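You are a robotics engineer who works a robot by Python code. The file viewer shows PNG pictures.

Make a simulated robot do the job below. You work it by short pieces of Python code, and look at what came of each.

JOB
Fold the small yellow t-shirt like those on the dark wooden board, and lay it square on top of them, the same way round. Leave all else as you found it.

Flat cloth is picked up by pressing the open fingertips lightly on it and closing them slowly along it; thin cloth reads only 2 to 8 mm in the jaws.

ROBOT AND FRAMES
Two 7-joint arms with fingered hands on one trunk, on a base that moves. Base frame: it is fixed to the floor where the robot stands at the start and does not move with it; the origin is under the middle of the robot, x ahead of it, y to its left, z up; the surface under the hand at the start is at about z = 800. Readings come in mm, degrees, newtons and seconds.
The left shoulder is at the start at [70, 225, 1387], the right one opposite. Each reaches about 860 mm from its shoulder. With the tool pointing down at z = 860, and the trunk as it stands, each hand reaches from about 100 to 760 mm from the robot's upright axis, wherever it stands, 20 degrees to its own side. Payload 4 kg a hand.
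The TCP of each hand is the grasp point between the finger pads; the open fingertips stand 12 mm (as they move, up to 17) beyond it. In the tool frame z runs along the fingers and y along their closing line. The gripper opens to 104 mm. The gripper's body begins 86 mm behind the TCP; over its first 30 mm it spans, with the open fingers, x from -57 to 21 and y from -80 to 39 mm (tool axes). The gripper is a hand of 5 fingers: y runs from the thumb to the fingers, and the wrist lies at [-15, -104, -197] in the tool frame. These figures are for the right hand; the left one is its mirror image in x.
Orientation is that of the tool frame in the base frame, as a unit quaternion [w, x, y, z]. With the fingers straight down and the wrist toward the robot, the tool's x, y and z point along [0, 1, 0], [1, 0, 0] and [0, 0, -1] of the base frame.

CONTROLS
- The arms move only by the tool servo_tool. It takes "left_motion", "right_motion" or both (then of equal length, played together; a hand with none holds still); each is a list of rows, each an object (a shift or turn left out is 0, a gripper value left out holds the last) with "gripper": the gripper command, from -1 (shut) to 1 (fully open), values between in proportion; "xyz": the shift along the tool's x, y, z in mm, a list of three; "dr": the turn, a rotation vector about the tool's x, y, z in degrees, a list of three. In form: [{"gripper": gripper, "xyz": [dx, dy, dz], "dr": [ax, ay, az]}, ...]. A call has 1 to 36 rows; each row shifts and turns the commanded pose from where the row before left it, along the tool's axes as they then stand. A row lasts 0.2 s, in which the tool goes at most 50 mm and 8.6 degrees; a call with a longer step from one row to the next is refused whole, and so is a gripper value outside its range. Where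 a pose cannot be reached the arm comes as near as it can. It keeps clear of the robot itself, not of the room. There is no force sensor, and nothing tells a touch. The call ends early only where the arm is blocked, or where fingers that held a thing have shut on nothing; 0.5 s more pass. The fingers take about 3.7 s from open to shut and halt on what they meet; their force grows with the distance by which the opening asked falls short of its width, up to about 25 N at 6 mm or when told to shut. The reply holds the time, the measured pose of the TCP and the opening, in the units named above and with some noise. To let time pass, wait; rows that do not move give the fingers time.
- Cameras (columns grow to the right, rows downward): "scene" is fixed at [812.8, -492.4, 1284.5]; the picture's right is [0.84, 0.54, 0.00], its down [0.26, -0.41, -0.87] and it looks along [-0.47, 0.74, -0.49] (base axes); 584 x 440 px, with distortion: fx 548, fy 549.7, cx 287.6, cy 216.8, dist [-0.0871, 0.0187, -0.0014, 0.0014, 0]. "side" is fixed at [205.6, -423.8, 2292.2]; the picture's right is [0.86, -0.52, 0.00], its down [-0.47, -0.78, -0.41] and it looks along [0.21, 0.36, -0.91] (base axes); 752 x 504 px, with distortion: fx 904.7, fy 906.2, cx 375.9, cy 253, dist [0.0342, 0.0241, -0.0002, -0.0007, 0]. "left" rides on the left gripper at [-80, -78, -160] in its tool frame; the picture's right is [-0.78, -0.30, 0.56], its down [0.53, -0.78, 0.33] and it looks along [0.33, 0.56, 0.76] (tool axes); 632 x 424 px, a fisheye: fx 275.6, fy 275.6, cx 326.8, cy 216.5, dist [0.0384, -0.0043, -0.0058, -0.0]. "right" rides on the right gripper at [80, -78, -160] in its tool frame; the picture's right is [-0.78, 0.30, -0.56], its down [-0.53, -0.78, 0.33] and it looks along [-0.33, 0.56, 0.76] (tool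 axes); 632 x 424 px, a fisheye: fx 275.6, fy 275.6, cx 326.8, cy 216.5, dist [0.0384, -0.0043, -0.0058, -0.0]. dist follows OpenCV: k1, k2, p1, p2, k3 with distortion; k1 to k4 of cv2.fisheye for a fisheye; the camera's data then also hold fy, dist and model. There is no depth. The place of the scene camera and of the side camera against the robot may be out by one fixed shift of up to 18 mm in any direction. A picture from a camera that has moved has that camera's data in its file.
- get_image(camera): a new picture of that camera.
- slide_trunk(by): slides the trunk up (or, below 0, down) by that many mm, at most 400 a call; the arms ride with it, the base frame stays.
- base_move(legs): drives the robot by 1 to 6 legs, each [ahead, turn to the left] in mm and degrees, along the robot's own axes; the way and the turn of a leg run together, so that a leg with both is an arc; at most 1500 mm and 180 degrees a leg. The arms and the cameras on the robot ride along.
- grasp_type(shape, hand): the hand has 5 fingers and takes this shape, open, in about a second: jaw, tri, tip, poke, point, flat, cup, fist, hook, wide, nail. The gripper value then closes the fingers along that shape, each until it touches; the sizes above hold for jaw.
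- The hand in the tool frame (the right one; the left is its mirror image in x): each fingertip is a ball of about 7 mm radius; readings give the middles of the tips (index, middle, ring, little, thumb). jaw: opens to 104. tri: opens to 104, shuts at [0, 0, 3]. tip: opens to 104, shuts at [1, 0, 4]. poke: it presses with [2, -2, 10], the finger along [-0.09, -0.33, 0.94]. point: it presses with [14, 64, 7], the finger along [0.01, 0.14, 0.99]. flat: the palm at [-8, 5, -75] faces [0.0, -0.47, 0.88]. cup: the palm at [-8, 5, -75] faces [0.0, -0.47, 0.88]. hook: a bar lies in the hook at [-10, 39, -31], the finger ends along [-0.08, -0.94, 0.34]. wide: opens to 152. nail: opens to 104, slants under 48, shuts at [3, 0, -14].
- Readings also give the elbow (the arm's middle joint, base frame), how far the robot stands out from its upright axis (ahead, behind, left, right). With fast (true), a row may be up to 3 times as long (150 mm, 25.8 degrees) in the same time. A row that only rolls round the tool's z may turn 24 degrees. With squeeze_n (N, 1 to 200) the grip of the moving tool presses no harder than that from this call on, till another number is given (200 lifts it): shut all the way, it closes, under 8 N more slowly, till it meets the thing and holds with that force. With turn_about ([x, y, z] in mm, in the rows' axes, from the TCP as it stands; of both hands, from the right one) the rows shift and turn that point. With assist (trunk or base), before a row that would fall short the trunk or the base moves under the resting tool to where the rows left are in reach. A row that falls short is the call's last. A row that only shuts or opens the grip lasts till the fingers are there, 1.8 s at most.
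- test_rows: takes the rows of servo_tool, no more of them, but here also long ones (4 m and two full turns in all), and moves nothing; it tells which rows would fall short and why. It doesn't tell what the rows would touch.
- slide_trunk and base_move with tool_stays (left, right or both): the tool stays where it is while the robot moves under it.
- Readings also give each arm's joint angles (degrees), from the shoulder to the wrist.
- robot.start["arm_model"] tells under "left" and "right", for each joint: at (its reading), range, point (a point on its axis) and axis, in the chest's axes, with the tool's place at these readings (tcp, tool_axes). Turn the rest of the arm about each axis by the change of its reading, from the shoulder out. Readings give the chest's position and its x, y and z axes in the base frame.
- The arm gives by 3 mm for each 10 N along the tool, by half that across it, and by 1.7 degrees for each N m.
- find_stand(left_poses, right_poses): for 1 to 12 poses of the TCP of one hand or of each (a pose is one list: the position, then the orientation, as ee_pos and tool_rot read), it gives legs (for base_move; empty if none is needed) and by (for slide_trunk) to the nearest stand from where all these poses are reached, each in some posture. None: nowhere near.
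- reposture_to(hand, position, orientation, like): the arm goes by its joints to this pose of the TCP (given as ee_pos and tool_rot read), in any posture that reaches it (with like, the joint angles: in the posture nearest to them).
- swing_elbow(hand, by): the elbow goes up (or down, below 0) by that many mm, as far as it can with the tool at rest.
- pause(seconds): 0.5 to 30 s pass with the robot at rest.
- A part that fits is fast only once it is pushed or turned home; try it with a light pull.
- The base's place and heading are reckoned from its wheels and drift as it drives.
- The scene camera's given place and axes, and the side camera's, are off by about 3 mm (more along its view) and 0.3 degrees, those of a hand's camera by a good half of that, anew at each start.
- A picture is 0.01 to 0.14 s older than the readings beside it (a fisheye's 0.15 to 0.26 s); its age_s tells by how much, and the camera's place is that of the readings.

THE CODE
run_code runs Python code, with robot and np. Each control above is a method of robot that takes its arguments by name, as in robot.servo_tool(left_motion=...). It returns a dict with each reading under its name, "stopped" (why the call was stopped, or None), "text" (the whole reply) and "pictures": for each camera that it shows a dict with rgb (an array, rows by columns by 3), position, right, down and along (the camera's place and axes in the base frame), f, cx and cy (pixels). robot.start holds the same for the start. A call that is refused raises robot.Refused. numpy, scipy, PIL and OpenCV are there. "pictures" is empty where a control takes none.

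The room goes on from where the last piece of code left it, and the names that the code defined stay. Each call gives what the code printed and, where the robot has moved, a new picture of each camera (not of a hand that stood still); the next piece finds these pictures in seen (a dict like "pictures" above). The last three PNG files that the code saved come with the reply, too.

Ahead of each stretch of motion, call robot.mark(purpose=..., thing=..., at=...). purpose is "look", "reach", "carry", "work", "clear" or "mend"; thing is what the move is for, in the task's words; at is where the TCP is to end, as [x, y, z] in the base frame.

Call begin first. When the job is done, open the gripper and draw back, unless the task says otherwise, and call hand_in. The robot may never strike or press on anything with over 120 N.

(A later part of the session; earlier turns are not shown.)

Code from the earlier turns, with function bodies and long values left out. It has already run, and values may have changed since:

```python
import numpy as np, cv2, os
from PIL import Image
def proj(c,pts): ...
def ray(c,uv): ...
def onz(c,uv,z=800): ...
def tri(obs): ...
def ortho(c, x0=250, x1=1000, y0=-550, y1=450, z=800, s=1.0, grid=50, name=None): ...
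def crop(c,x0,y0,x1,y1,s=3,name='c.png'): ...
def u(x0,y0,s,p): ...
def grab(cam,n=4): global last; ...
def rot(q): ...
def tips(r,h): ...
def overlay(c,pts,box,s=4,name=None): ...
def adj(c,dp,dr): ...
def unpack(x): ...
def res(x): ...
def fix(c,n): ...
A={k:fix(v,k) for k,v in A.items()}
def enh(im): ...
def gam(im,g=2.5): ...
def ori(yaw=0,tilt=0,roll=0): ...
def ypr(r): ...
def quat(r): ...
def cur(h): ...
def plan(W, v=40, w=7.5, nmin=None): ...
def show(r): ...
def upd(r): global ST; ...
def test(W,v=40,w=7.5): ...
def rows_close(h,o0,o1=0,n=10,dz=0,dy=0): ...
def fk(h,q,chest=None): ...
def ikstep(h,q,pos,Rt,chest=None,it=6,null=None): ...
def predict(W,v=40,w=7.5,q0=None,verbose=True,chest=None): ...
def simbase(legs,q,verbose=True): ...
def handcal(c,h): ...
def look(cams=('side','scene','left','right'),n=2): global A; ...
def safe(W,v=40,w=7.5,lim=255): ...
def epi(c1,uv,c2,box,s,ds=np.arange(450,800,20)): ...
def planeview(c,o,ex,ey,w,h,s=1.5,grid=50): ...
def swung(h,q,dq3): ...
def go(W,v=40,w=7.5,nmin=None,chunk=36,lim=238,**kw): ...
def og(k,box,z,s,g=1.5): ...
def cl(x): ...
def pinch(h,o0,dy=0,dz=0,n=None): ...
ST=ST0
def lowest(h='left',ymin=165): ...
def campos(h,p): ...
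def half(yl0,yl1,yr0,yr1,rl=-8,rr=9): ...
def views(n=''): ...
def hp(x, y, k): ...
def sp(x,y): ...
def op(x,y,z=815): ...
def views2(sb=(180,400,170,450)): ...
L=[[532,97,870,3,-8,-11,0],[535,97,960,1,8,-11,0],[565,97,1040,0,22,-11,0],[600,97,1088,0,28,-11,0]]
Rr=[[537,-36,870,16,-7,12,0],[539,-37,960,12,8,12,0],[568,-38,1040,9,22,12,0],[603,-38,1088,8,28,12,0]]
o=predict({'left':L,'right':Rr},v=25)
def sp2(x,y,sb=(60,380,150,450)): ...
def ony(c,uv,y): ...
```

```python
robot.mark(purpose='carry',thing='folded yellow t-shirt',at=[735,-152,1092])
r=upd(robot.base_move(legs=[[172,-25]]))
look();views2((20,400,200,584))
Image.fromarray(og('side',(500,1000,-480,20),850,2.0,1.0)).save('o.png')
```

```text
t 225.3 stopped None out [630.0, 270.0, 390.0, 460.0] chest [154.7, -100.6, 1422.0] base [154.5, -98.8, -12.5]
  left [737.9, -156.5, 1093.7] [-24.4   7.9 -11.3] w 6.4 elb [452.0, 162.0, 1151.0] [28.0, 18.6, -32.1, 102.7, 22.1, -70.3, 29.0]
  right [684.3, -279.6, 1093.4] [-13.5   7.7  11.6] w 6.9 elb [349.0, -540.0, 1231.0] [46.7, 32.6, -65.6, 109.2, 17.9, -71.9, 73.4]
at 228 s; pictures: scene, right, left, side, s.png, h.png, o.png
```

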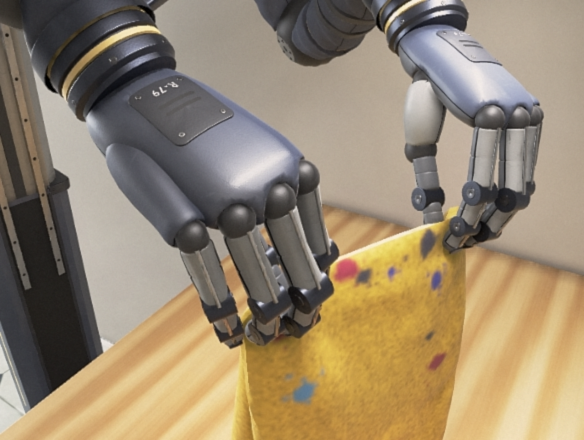

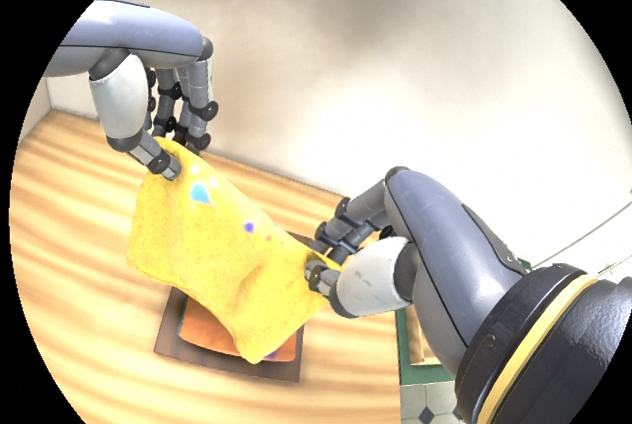

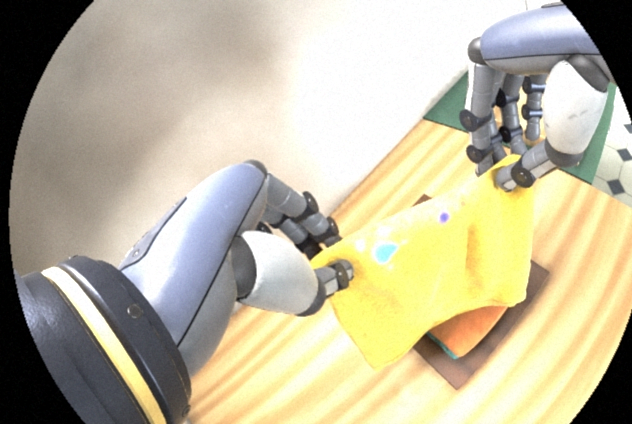

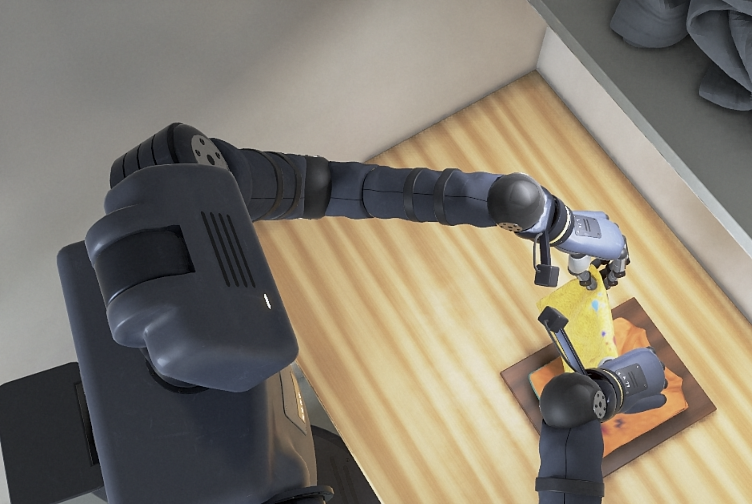

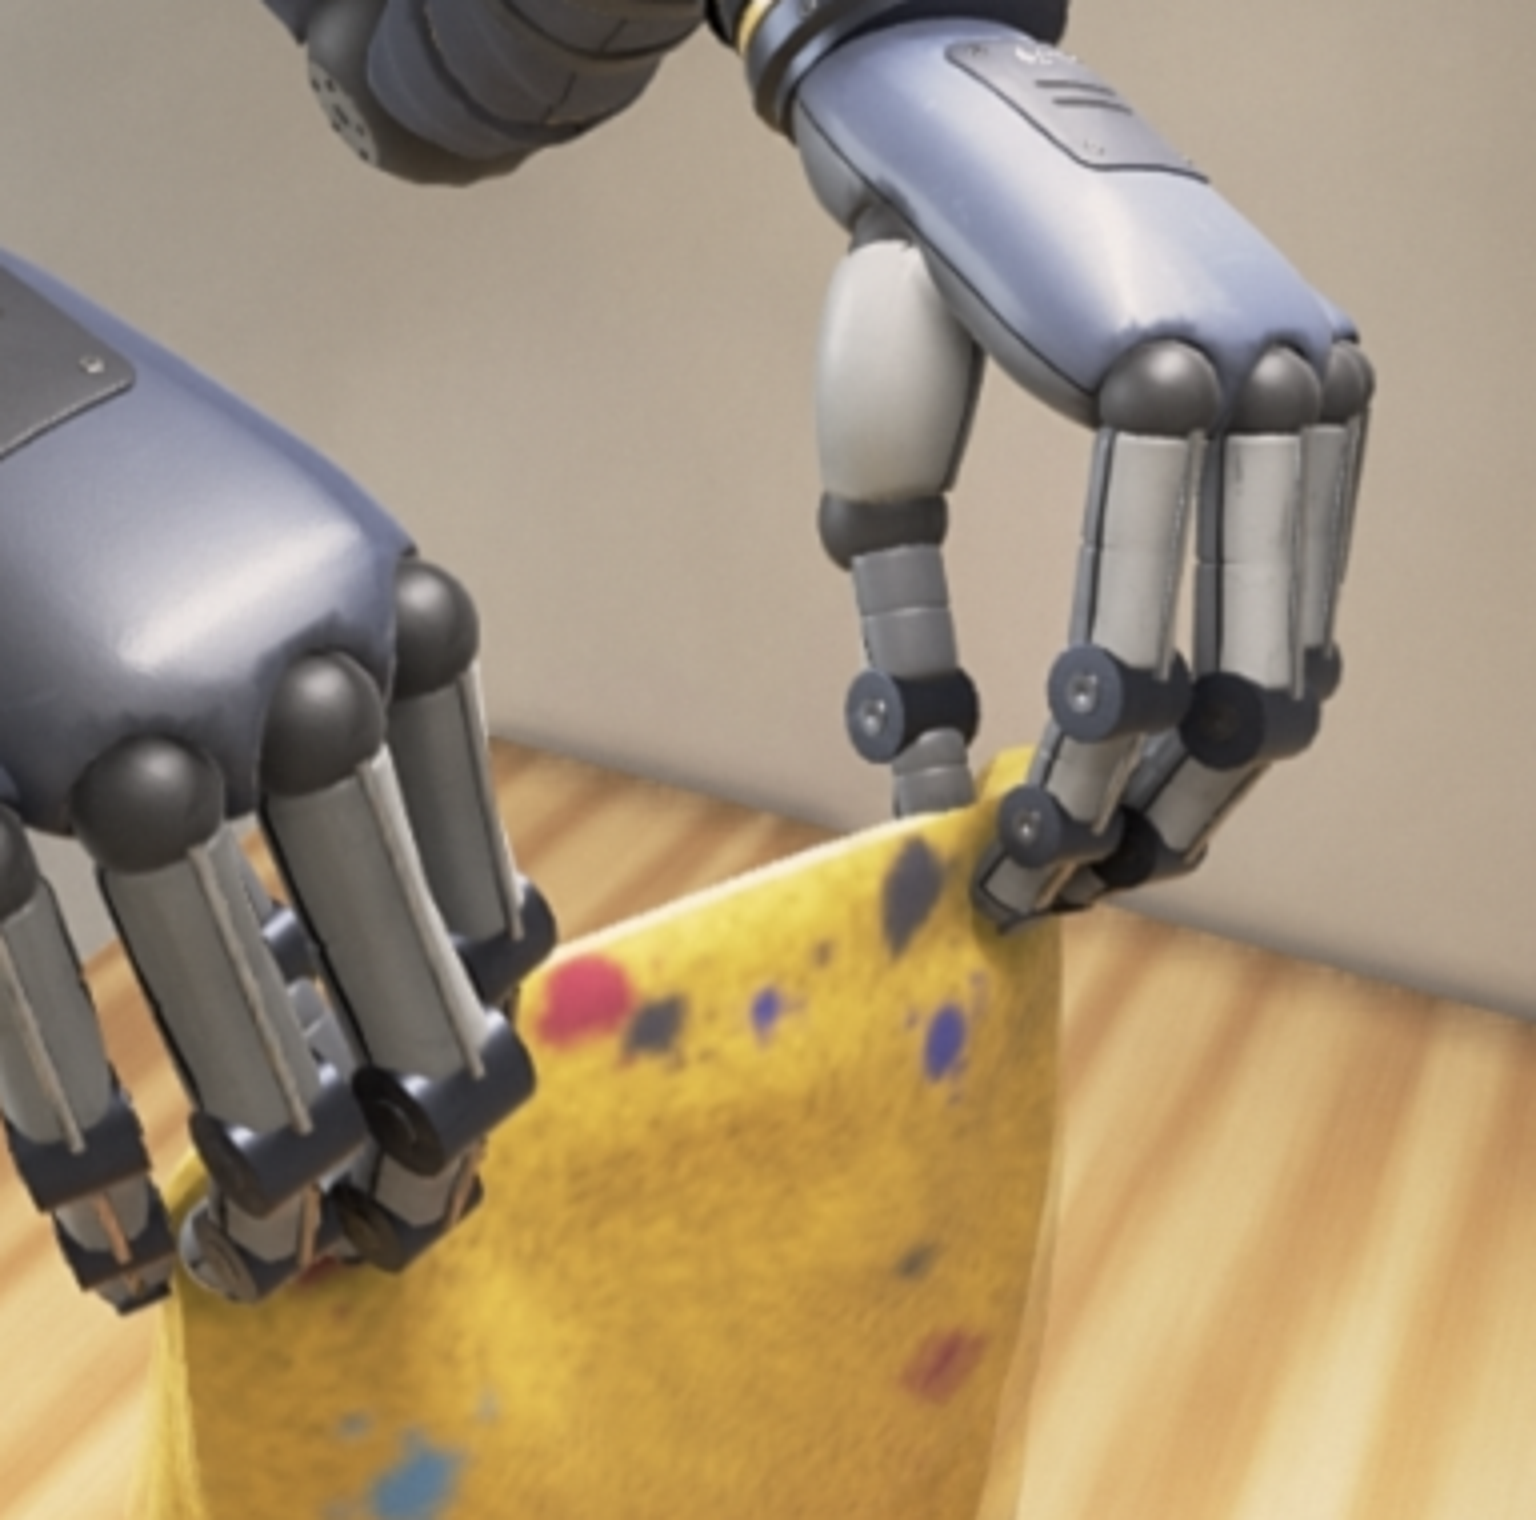

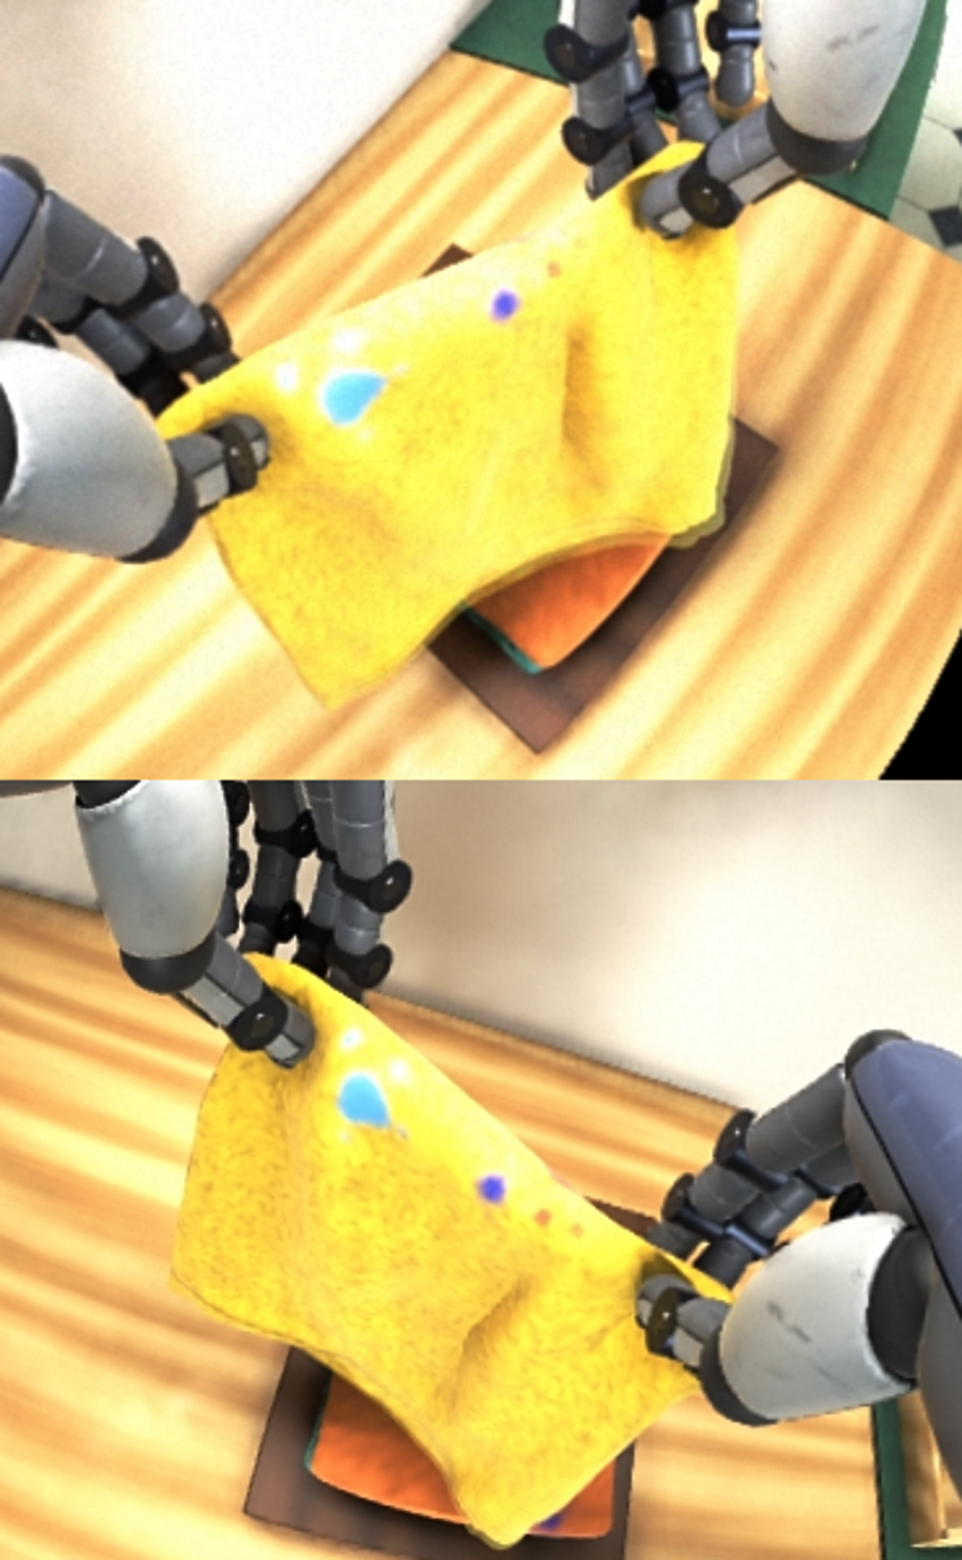

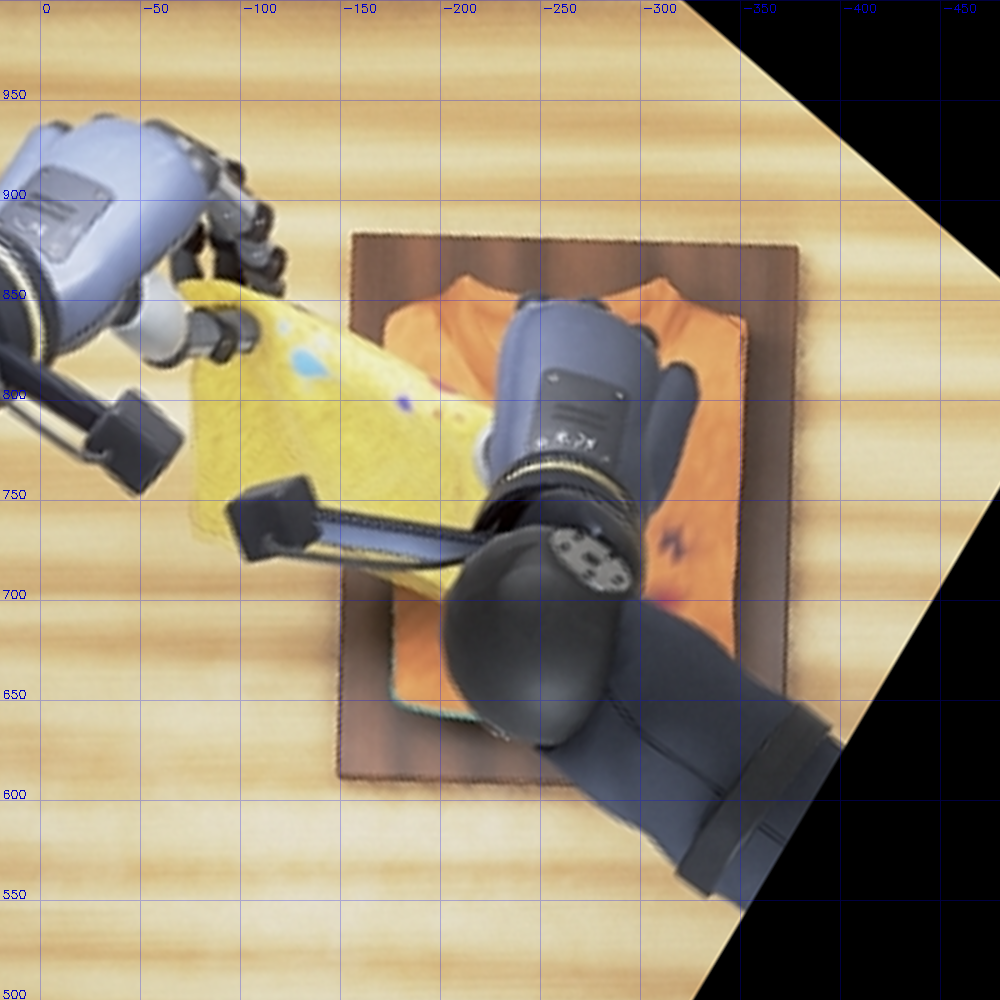

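```python
for k,uv,ref in [('left',(540,753),(624,-141)),('left',(779,450),(616,-370)),('left',(453,245),(896,-377)),('right',(245,1511),(624,-141))]:
    print(k,np.round(onz(A[k],hp(*uv,k),809),1),ref)
print(np.round(onz(A['right'],(299,381),809),1),(616,-370))
im=np.hstack([overlay(A['side'],np.vstack([tips(ST,'left'),tips(ST,'right')]),(540,220,680,360),6),overlay(A['scene'],np.vstack([tips(ST,'left'),tips(ST,'right')]),(220,120,500,400),3)])
Image.fromarray(im).save('o.png')
def both(x,z,t,yc=-262,yl=-3,yr=6,o=0,dx=0,hw=67.5):
    return [x+dx,yc+hw,z,yl,t,-11,o],[x-dx,yc-hw,z,yr,t,12,o]
P=[both(810,1098,25,-245,-10,0,dx=12),both(880,1090,42)]
W={'left':[p[0] for p in P],'right':[p[1] for p in P]}
o=predict(W,v=25);print(o['left']['E'].round()[::2],o['right']['E'].round()[::2]);test(W,v=25)
print([np.linalg.norm(campos('left',l)-campos('right',r_)).round() for l,r_ in P])
```

```text
left [[ 621.9 -146.2  809. ]] (624, -141)
left [[ 615.  -373.1  809. ]] (616, -370)
left [[ 892.4 -380.7  809. ]] (896, -377)
right [[ 625.7 -144.9  809. ]] (624, -141)
[[ 619.6 -372.8  809. ]] (616, -370)
left n 9 elbow y 52.0 153.0 zmin 1136.0 end [ 428.   52. 1136.] q [ 27.  -2. -25.  73. -44. -31.  62.] margin [ 93.  21. 115.  43. 120.  47. 110.] err 0.0
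right n 9 elbow y -545.0 -486.0 zmin 1219.0 end [ 387. -486. 1219.] q [ 48.  21. -57.  60.   2.  -3.  57.] margin [114.  44.  81.  38. 146.  49. 102.] err 0.0
[[ 451.  153. 1149.]
 [ 449.  136. 1145.]
 [ 444.  115. 1141.]
 [ 438.   89. 1137.]
 [ 428.   52. 1136.]] [[ 351. -543. 1236.]
 [ 355. -545. 1242.]
 [ 362. -540. 1243.]
 [ 373. -524. 1236.]
 [ 387. -486. 1219.]]
9 every row is in reach
left fingertips at the last pose, as now bent (base frame): [[891.0, -201.0, 1096.0], [893.0, -185.0, 1093.0], [889.0, -168.0, 1089.0], [885.0, -151.0, 1097.0], [876.0, -198.0, 1085.0]]
right fingertips at the last pose, as now bent (base frame): [[890.0, -321.0, 1096.0], [894.0, -338.0, 1093.0], [891.0, -355.0, 1089.0], [888.0, -373.0, 1096.0], [878.0, -328.0, 1087.0]]
[np.float64(70.0), np.float64(70.0)]
at 228 s; pictures: scene, side, o.png
```

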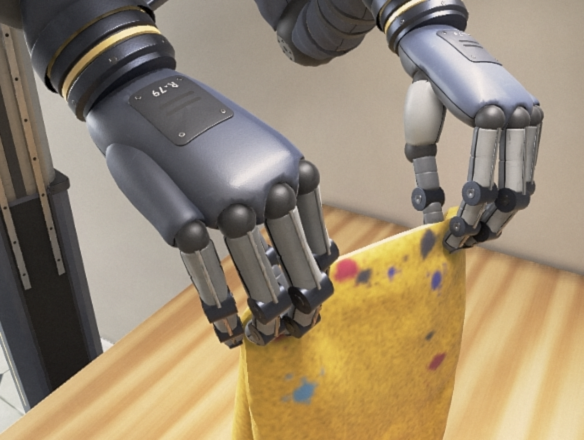

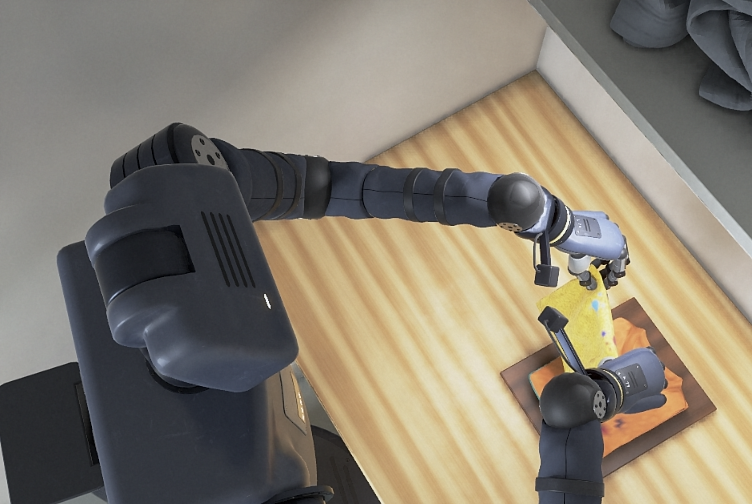

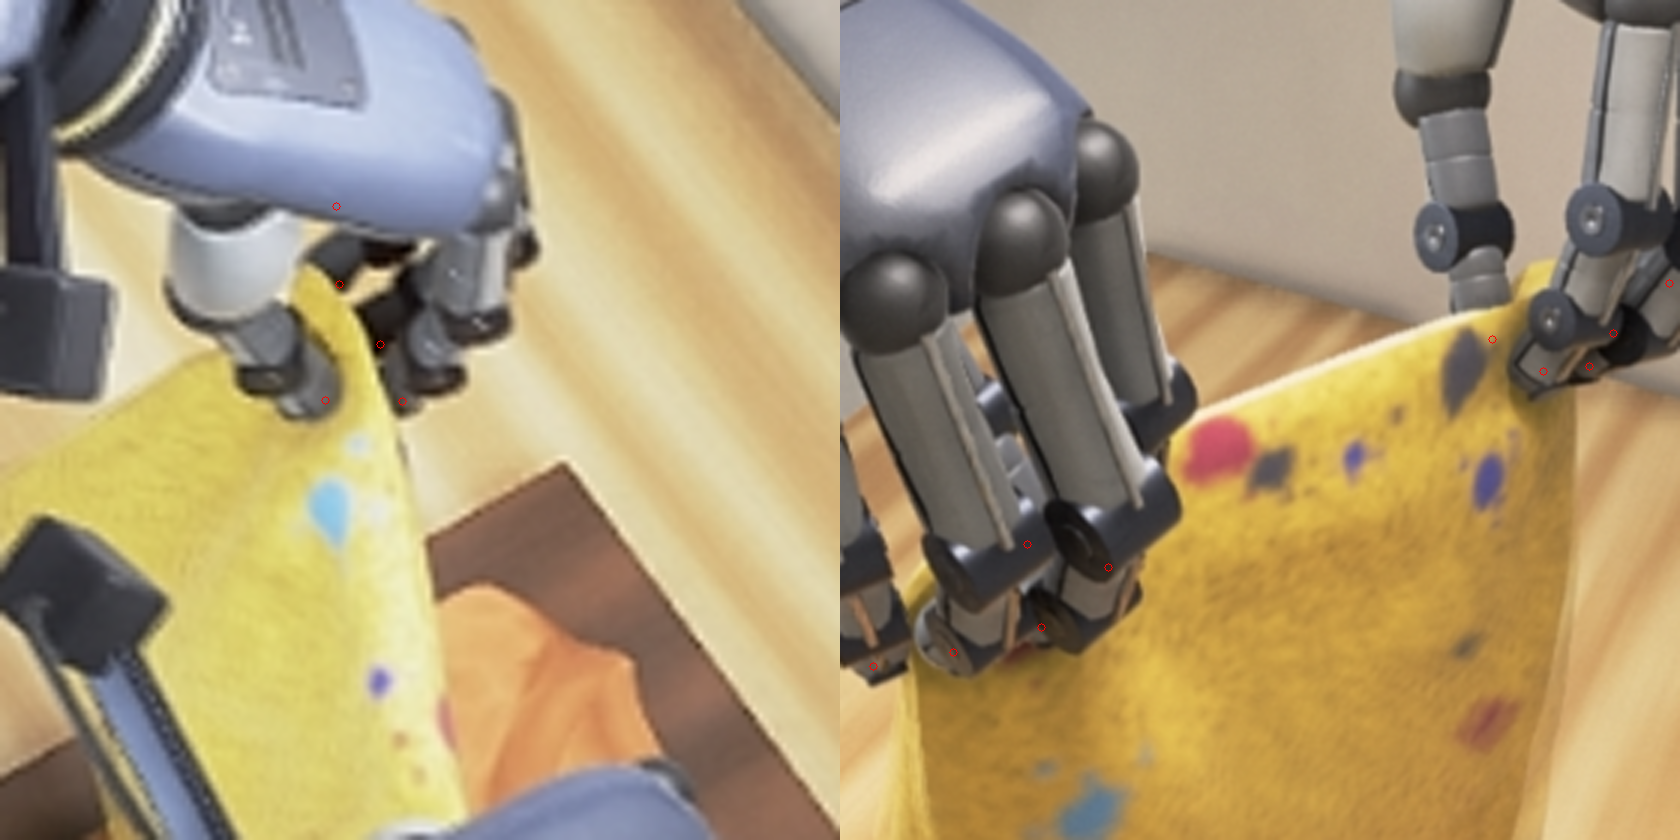

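```python
YC=-264.5
P=[both(805,1098,25,-246,-11,-1,dx=12,hw=66.2),both(880,1092,44,YC,-3,6,hw=67)]
W={'left':[p[0] for p in P],'right':[p[1] for p in P]}
robot.mark(purpose='carry',thing='folded yellow t-shirt',at=[880,-197,1092])
r=go(W,v=20,w=4.5)
robot.pause(seconds=0.5) if False else None
look()
def views3():
    Image.fromarray(og('side',(560,1000,-480,-40),855,2.3,1.0)).save('o.png')
    Image.fromarray(np.vstack([gam(A['left']['rgb'],1.3),gam(A['right']['rgb'],1.3)])).resize((632*2,848*2),Image.BICUBIC).save('h.png')
views3()
```

```text
t 231.2 stopped None out [790.0, 270.0, 310.0, 400.0] chest [154.6, -100.6, 1421.6] base [154.4, -98.8, -12.5]
  left [879.1, -197.8, 1091.5] [ -2.9  44.  -11.1] w 6.4 elb [449.0, 79.0, 1144.0] [30.1, 4.4, -35.7, 73.0, -46.8, -35.8, 76.1]
  right [880.2, -331.2, 1091.3] [ 5.9 44.1 12.2] w 5.3 elb [383.0, -480.0, 1210.0] [45.8, 19.8, -53.5, 59.1, -3.5, -0.7, 58.7]
at 233 s; pictures: scene, right, left, side, o.png, h.png
```

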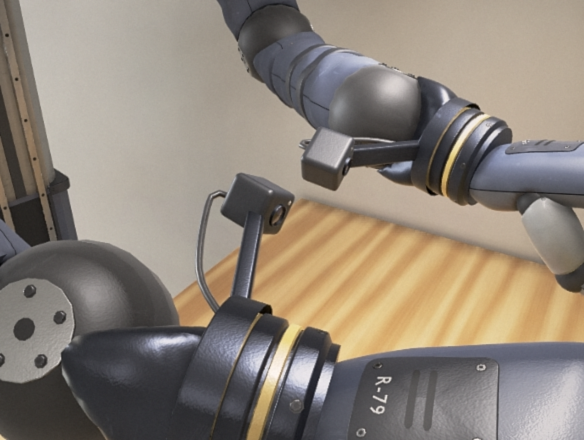

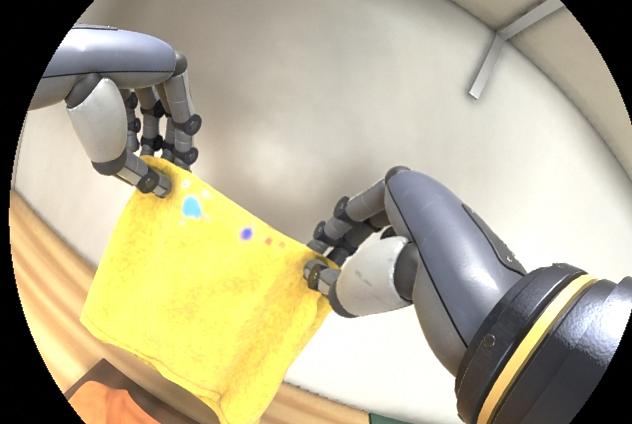

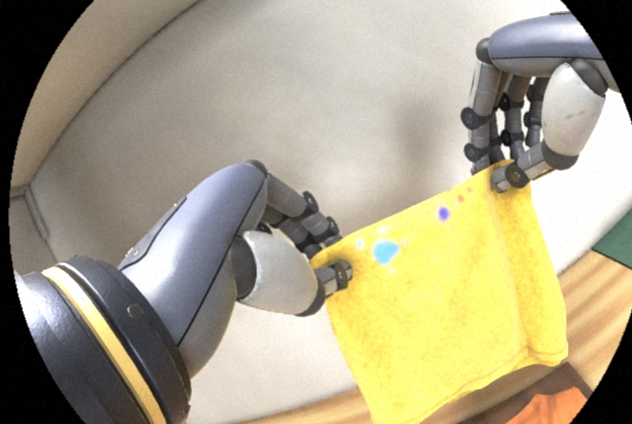

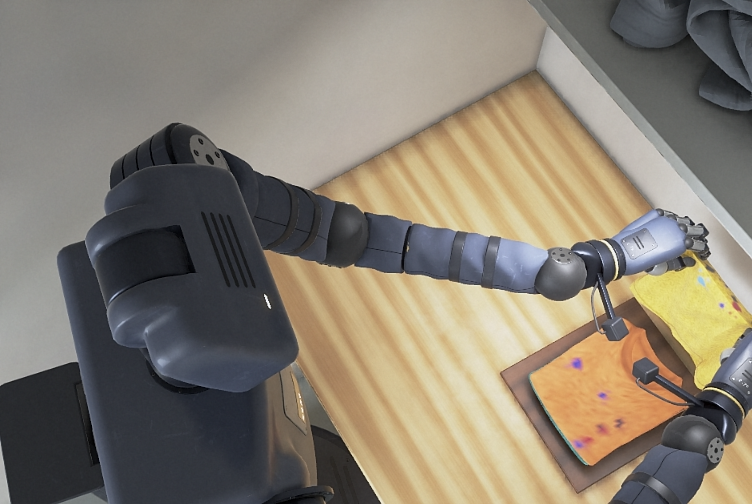

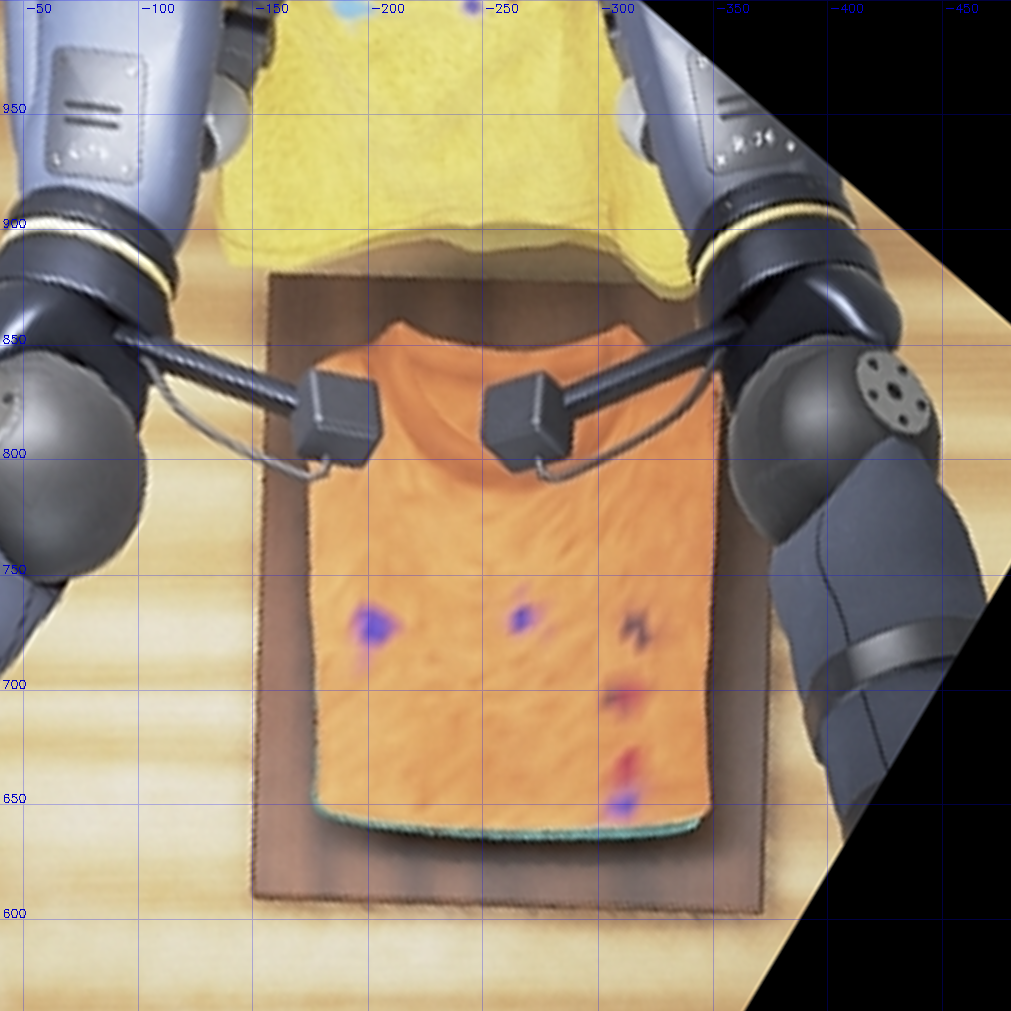

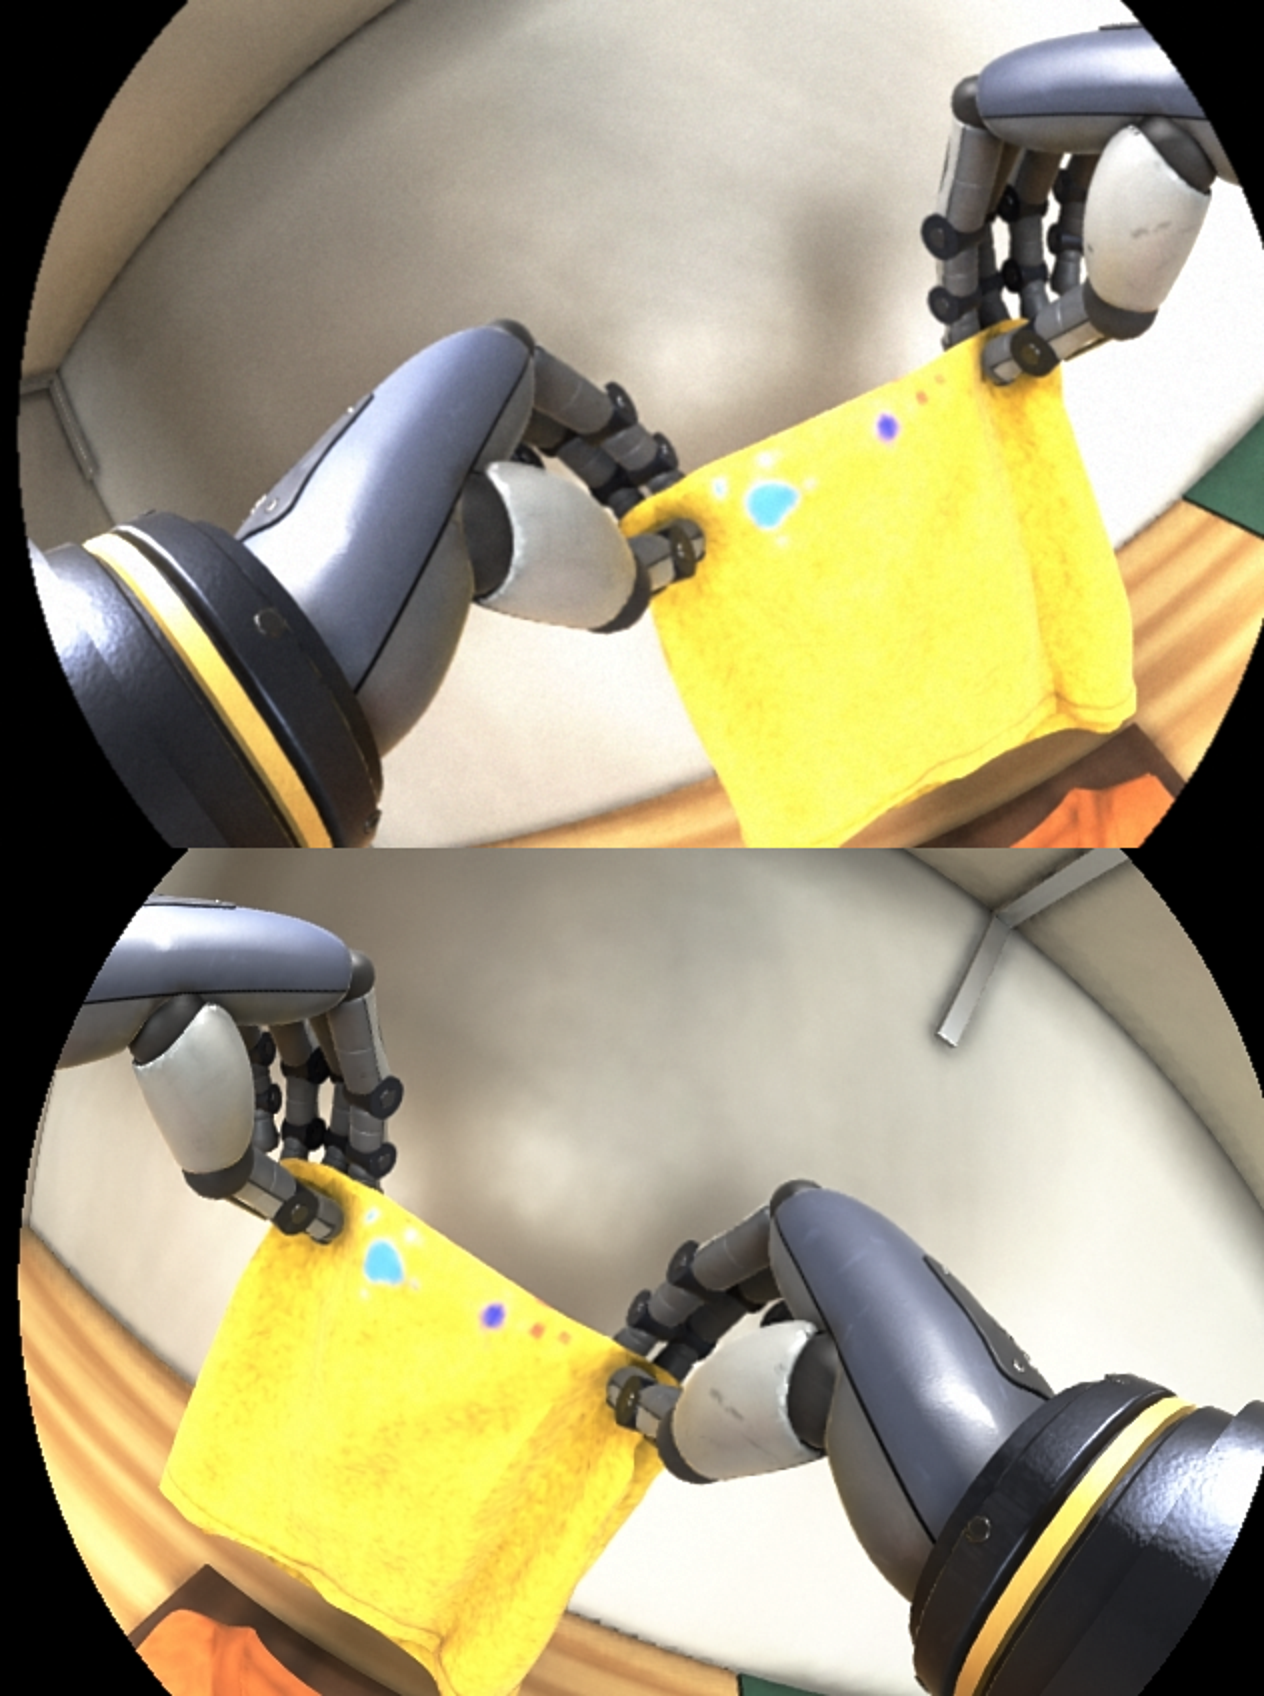

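```python
look(n=1)
a=crop(dict(A['left'],rgb=gam(A['left']['rgb'],3.0)),360,280,600,424,4,None);b=crop(dict(A['right'],rgb=gam(A['right']['rgb'],3.0)),60,280,300,424,4,None)
Image.fromarray(np.vstack([a,b])).save('h.png')
Image.fromarray(crop(dict(A['side'],rgb=gam(A['side']['rgb'],2.0)),600,230,752,410,6,None)).save('o.png')
```

```text
at 233 s; pictures: h.png, o.png
```

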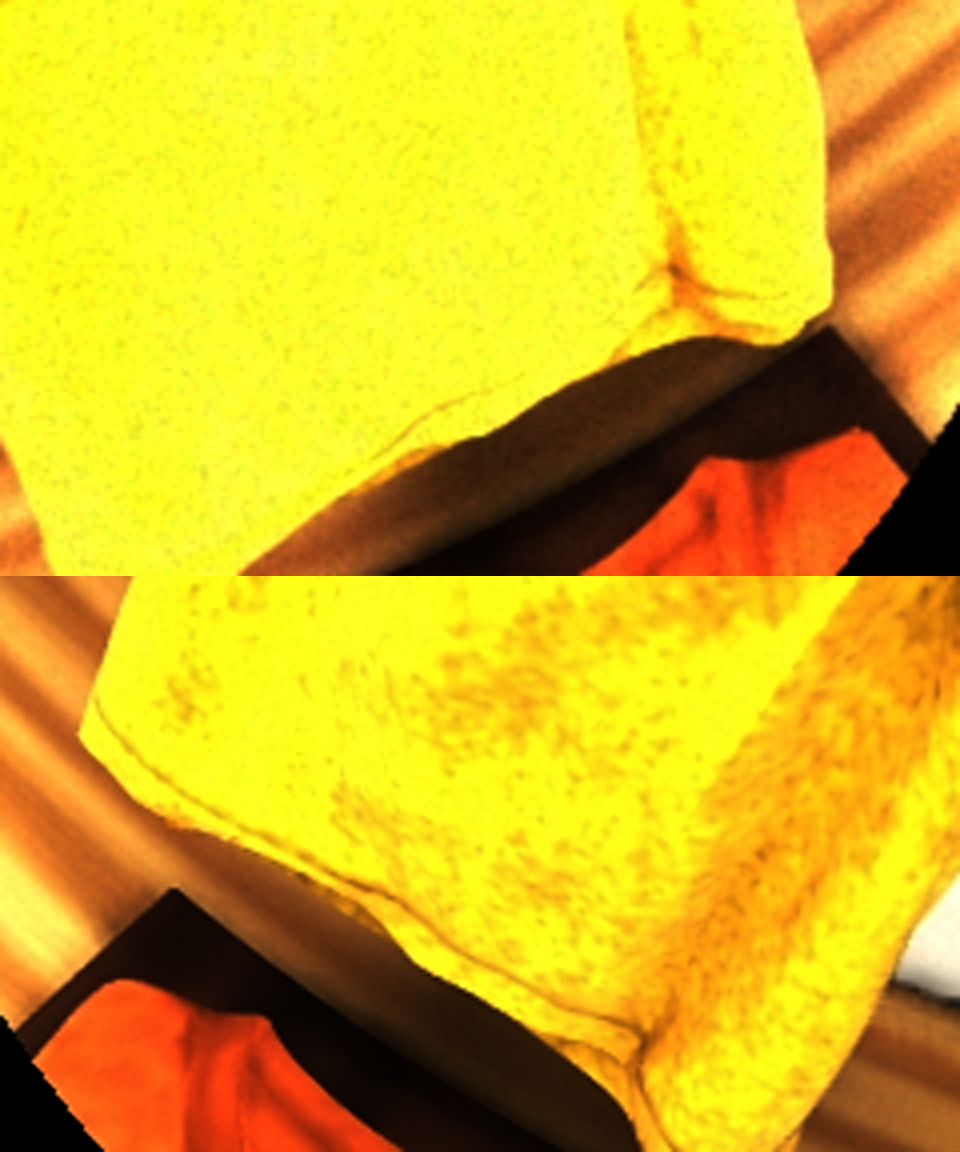

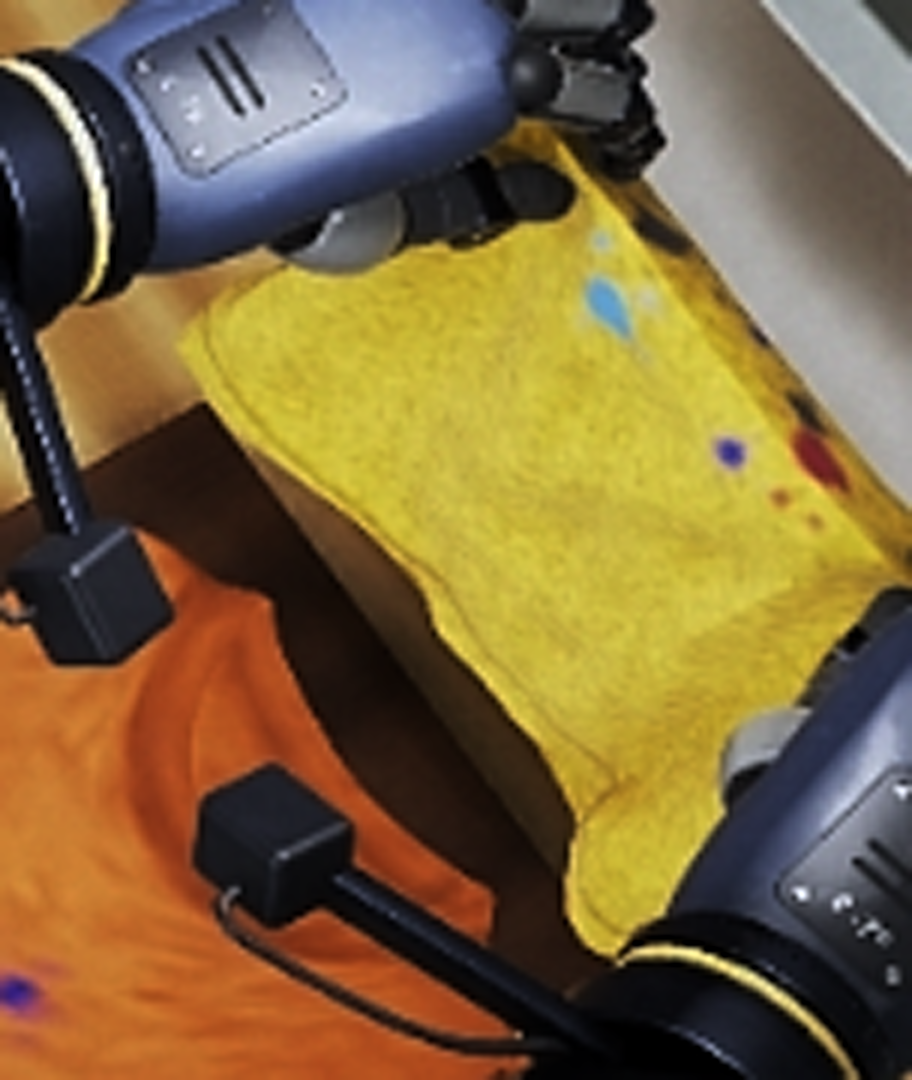

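```python
lp=lambda x,y:(360+x/4,280+y/4);rp=lambda x,y:(60+x/4,280+(y-576)/4);dp=lambda x,y:(600+x/6,230+y/6)
print('hem L',tri([(A['right'],rp(79,737)),(A['side'],dp(177,347))]))
print('hem mid',tri([(A['left'],lp(488,435)),(A['right'],rp(410,960)),(A['side'],dp(435,630))]))
print('notch',tri([(A['left'],lp(675,270)),(A['right'],rp(645,1035)),(A['side'],dp(622,787))]))
print('hem R',tri([(A['left'],lp(775,345)),(A['side'],dp(600,950))]))
P=[both(888,1016,48,YC,-3,6,hw=67),both(832,996,52,YC,-3,6,hw=67),both(775,963,54,YC,-3,6,hw=67),both(715,917,55,YC,-3,6,hw=67),both(675,888,55,YC,-3,6,hw=67),both(655,876,55,YC,-3,6,hw=67)]
W={'left':[p[0] for p in P],'right':[p[1] for p in P]}
for cz in (1422,1362):
    ch=(np.array([154.6,-100.6,cz]),np.array(ST['chest axes']).T)
    o=predict(W,v=25,chest=ch);print(o['left']['E'].round()[-1],o['left']['W'].round()[-1],o['right']['W'].round()[-1])
test(W,v=25);
```

```text
hem L (array([ 856.7, -152.9,  916.8]), [0.8, 0.8])
hem mid (array([ 858.3, -256.9,  924.4]), [2.9, 1.5, 3.9])
notch (array([ 868.8, -314.4,  930.3]), [3.3, 0.8, 3.2])
hem R (array([ 862.8, -340.8,  875.8]), [1.1, 1.1])
left n 15 elbow y 57.0 88.0 zmin 1097.0 end [ 327.   76. 1097.] q [   9.    0.  -55.   49. -109.  -60.  141.] margin [75. 23. 92. 47. 55. 55. 31.] err 0.0
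right n 15 elbow y -453.0 -403.0 zmin 1100.0 end [ 210. -403. 1100.] q [  5.  12. -23.  51.  -8.  42.  26.] margin [ 71.  29.  99.  31. 154.  73. 117.] err 0.0
[ 327.   76. 1097.] [ 442. -134.  900.] [ 447. -409.  899.]
left n 15 elbow y 70.0 112.0 zmin 1033.0 end [ 306.  112. 1033.] q [   3.    5.  -52.   70. -104.  -54.  126.] margin [69. 25. 95. 65. 60. 61. 46.] err 0.0
right n 15 elbow y -490.0 -415.0 zmin 1041.0 end [ 170. -415. 1041.] q [ -1.  15. -20.  72. -13.  29.  32.] margin [ 65.  37.  92.  50. 151.  86. 112.] err 0.0
[ 306.  112. 1033.] [ 442. -134.  900.] [ 447. -409.  899.]
15 every row is in reach
left fingertips at the last pose, as now bent (base frame): [[666.0, -204.0, 885.0], [668.0, -187.0, 882.0], [664.0, -171.0, 878.0], [659.0, -153.0, 885.0], [653.0, -200.0, 871.0]]
right fingertips at the last pose, as now bent (base frame): [[663.0, -323.0, 884.0], [667.0, -340.0, 881.0], [665.0, -358.0, 876.0], [661.0, -376.0, 883.0], [653.0, -330.0, 873.0]]
at 233 s; pictures: scene, side
```

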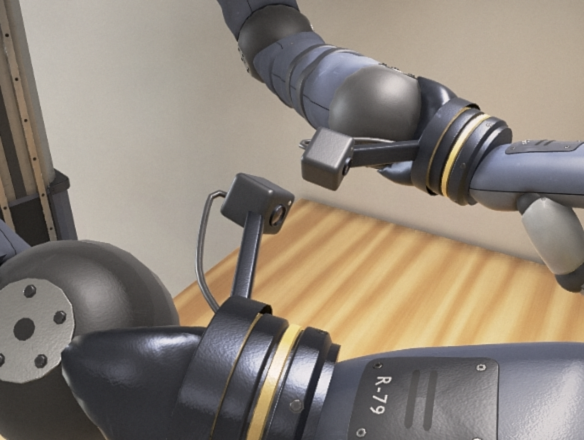

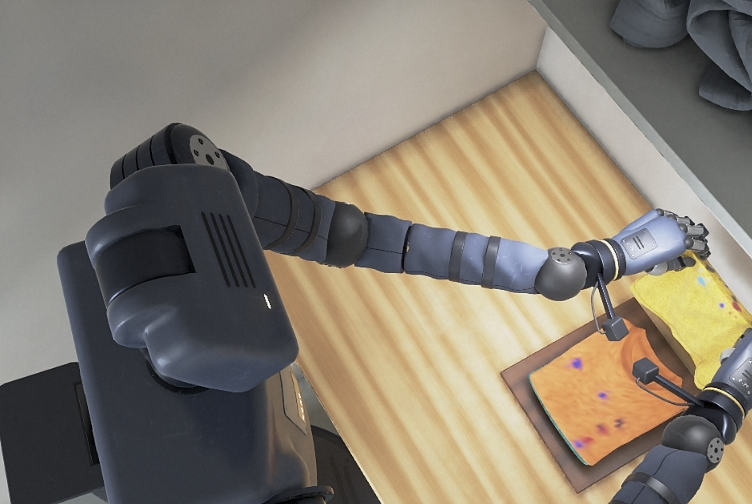

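```python
robot.mark(purpose='carry',thing='folded yellow t-shirt',at=[655,-197,876])
r=upd(robot.slide_trunk(by=-66))
P=[both(878,1010,48,YC,-3,6,hw=67),both(830,994,52,YC,-3,6,hw=67),both(775,962,54,YC,-3,6,hw=67)]
W={'left':[p[0] for p in P],'right':[p[1] for p in P]}
r=go(W,v=[10,14,16],w=4)
look();views3()
```

```text
t 233.9 stopped None out [790.0, 270.0, 310.0, 400.0] chest [154.6, -100.6, 1356.3] base [154.4, -98.8, -12.5]
  left [880.1, -197.7, 1026.6] [ -2.8  44.  -11.1] w 6.4 elb [450.0, 79.0, 1080.0] [30.3, 4.5, -35.8, 72.8, -46.7, -35.9, 76.2]
  right [880.1, -331.0, 1026.6] [ 5.9 44.1 12.4] w 5.9 elb [383.0, -481.0, 1145.0] [45.9, 19.9, -53.8, 59.3, -11.0, -0.9, 66.5]
t 236.7 stopped None out [680.0, 270.0, 330.0, 380.0] chest [155.1, -100.3, 1356.1] base [154.4, -98.8, -12.5]
  left [774.6, -197.1, 961.6] [ -3.5  53.8 -10.5] w 6.4 elb [374.0, 109.0, 1042.0] [15.1, 7.1, -44.3, 77.6, -83.1, -41.9, 106.6]
  right [775.0, -331.7, 961.5] [ 5.9 54.  11.9] w 5.7 elb [264.0, -437.0, 1055.0] [16.8, 15.5, -26.3, 71.7, -19.5, 13.7, 47.1]
at 237 s; pictures: scene, right, left, side, o.png, h.png
```

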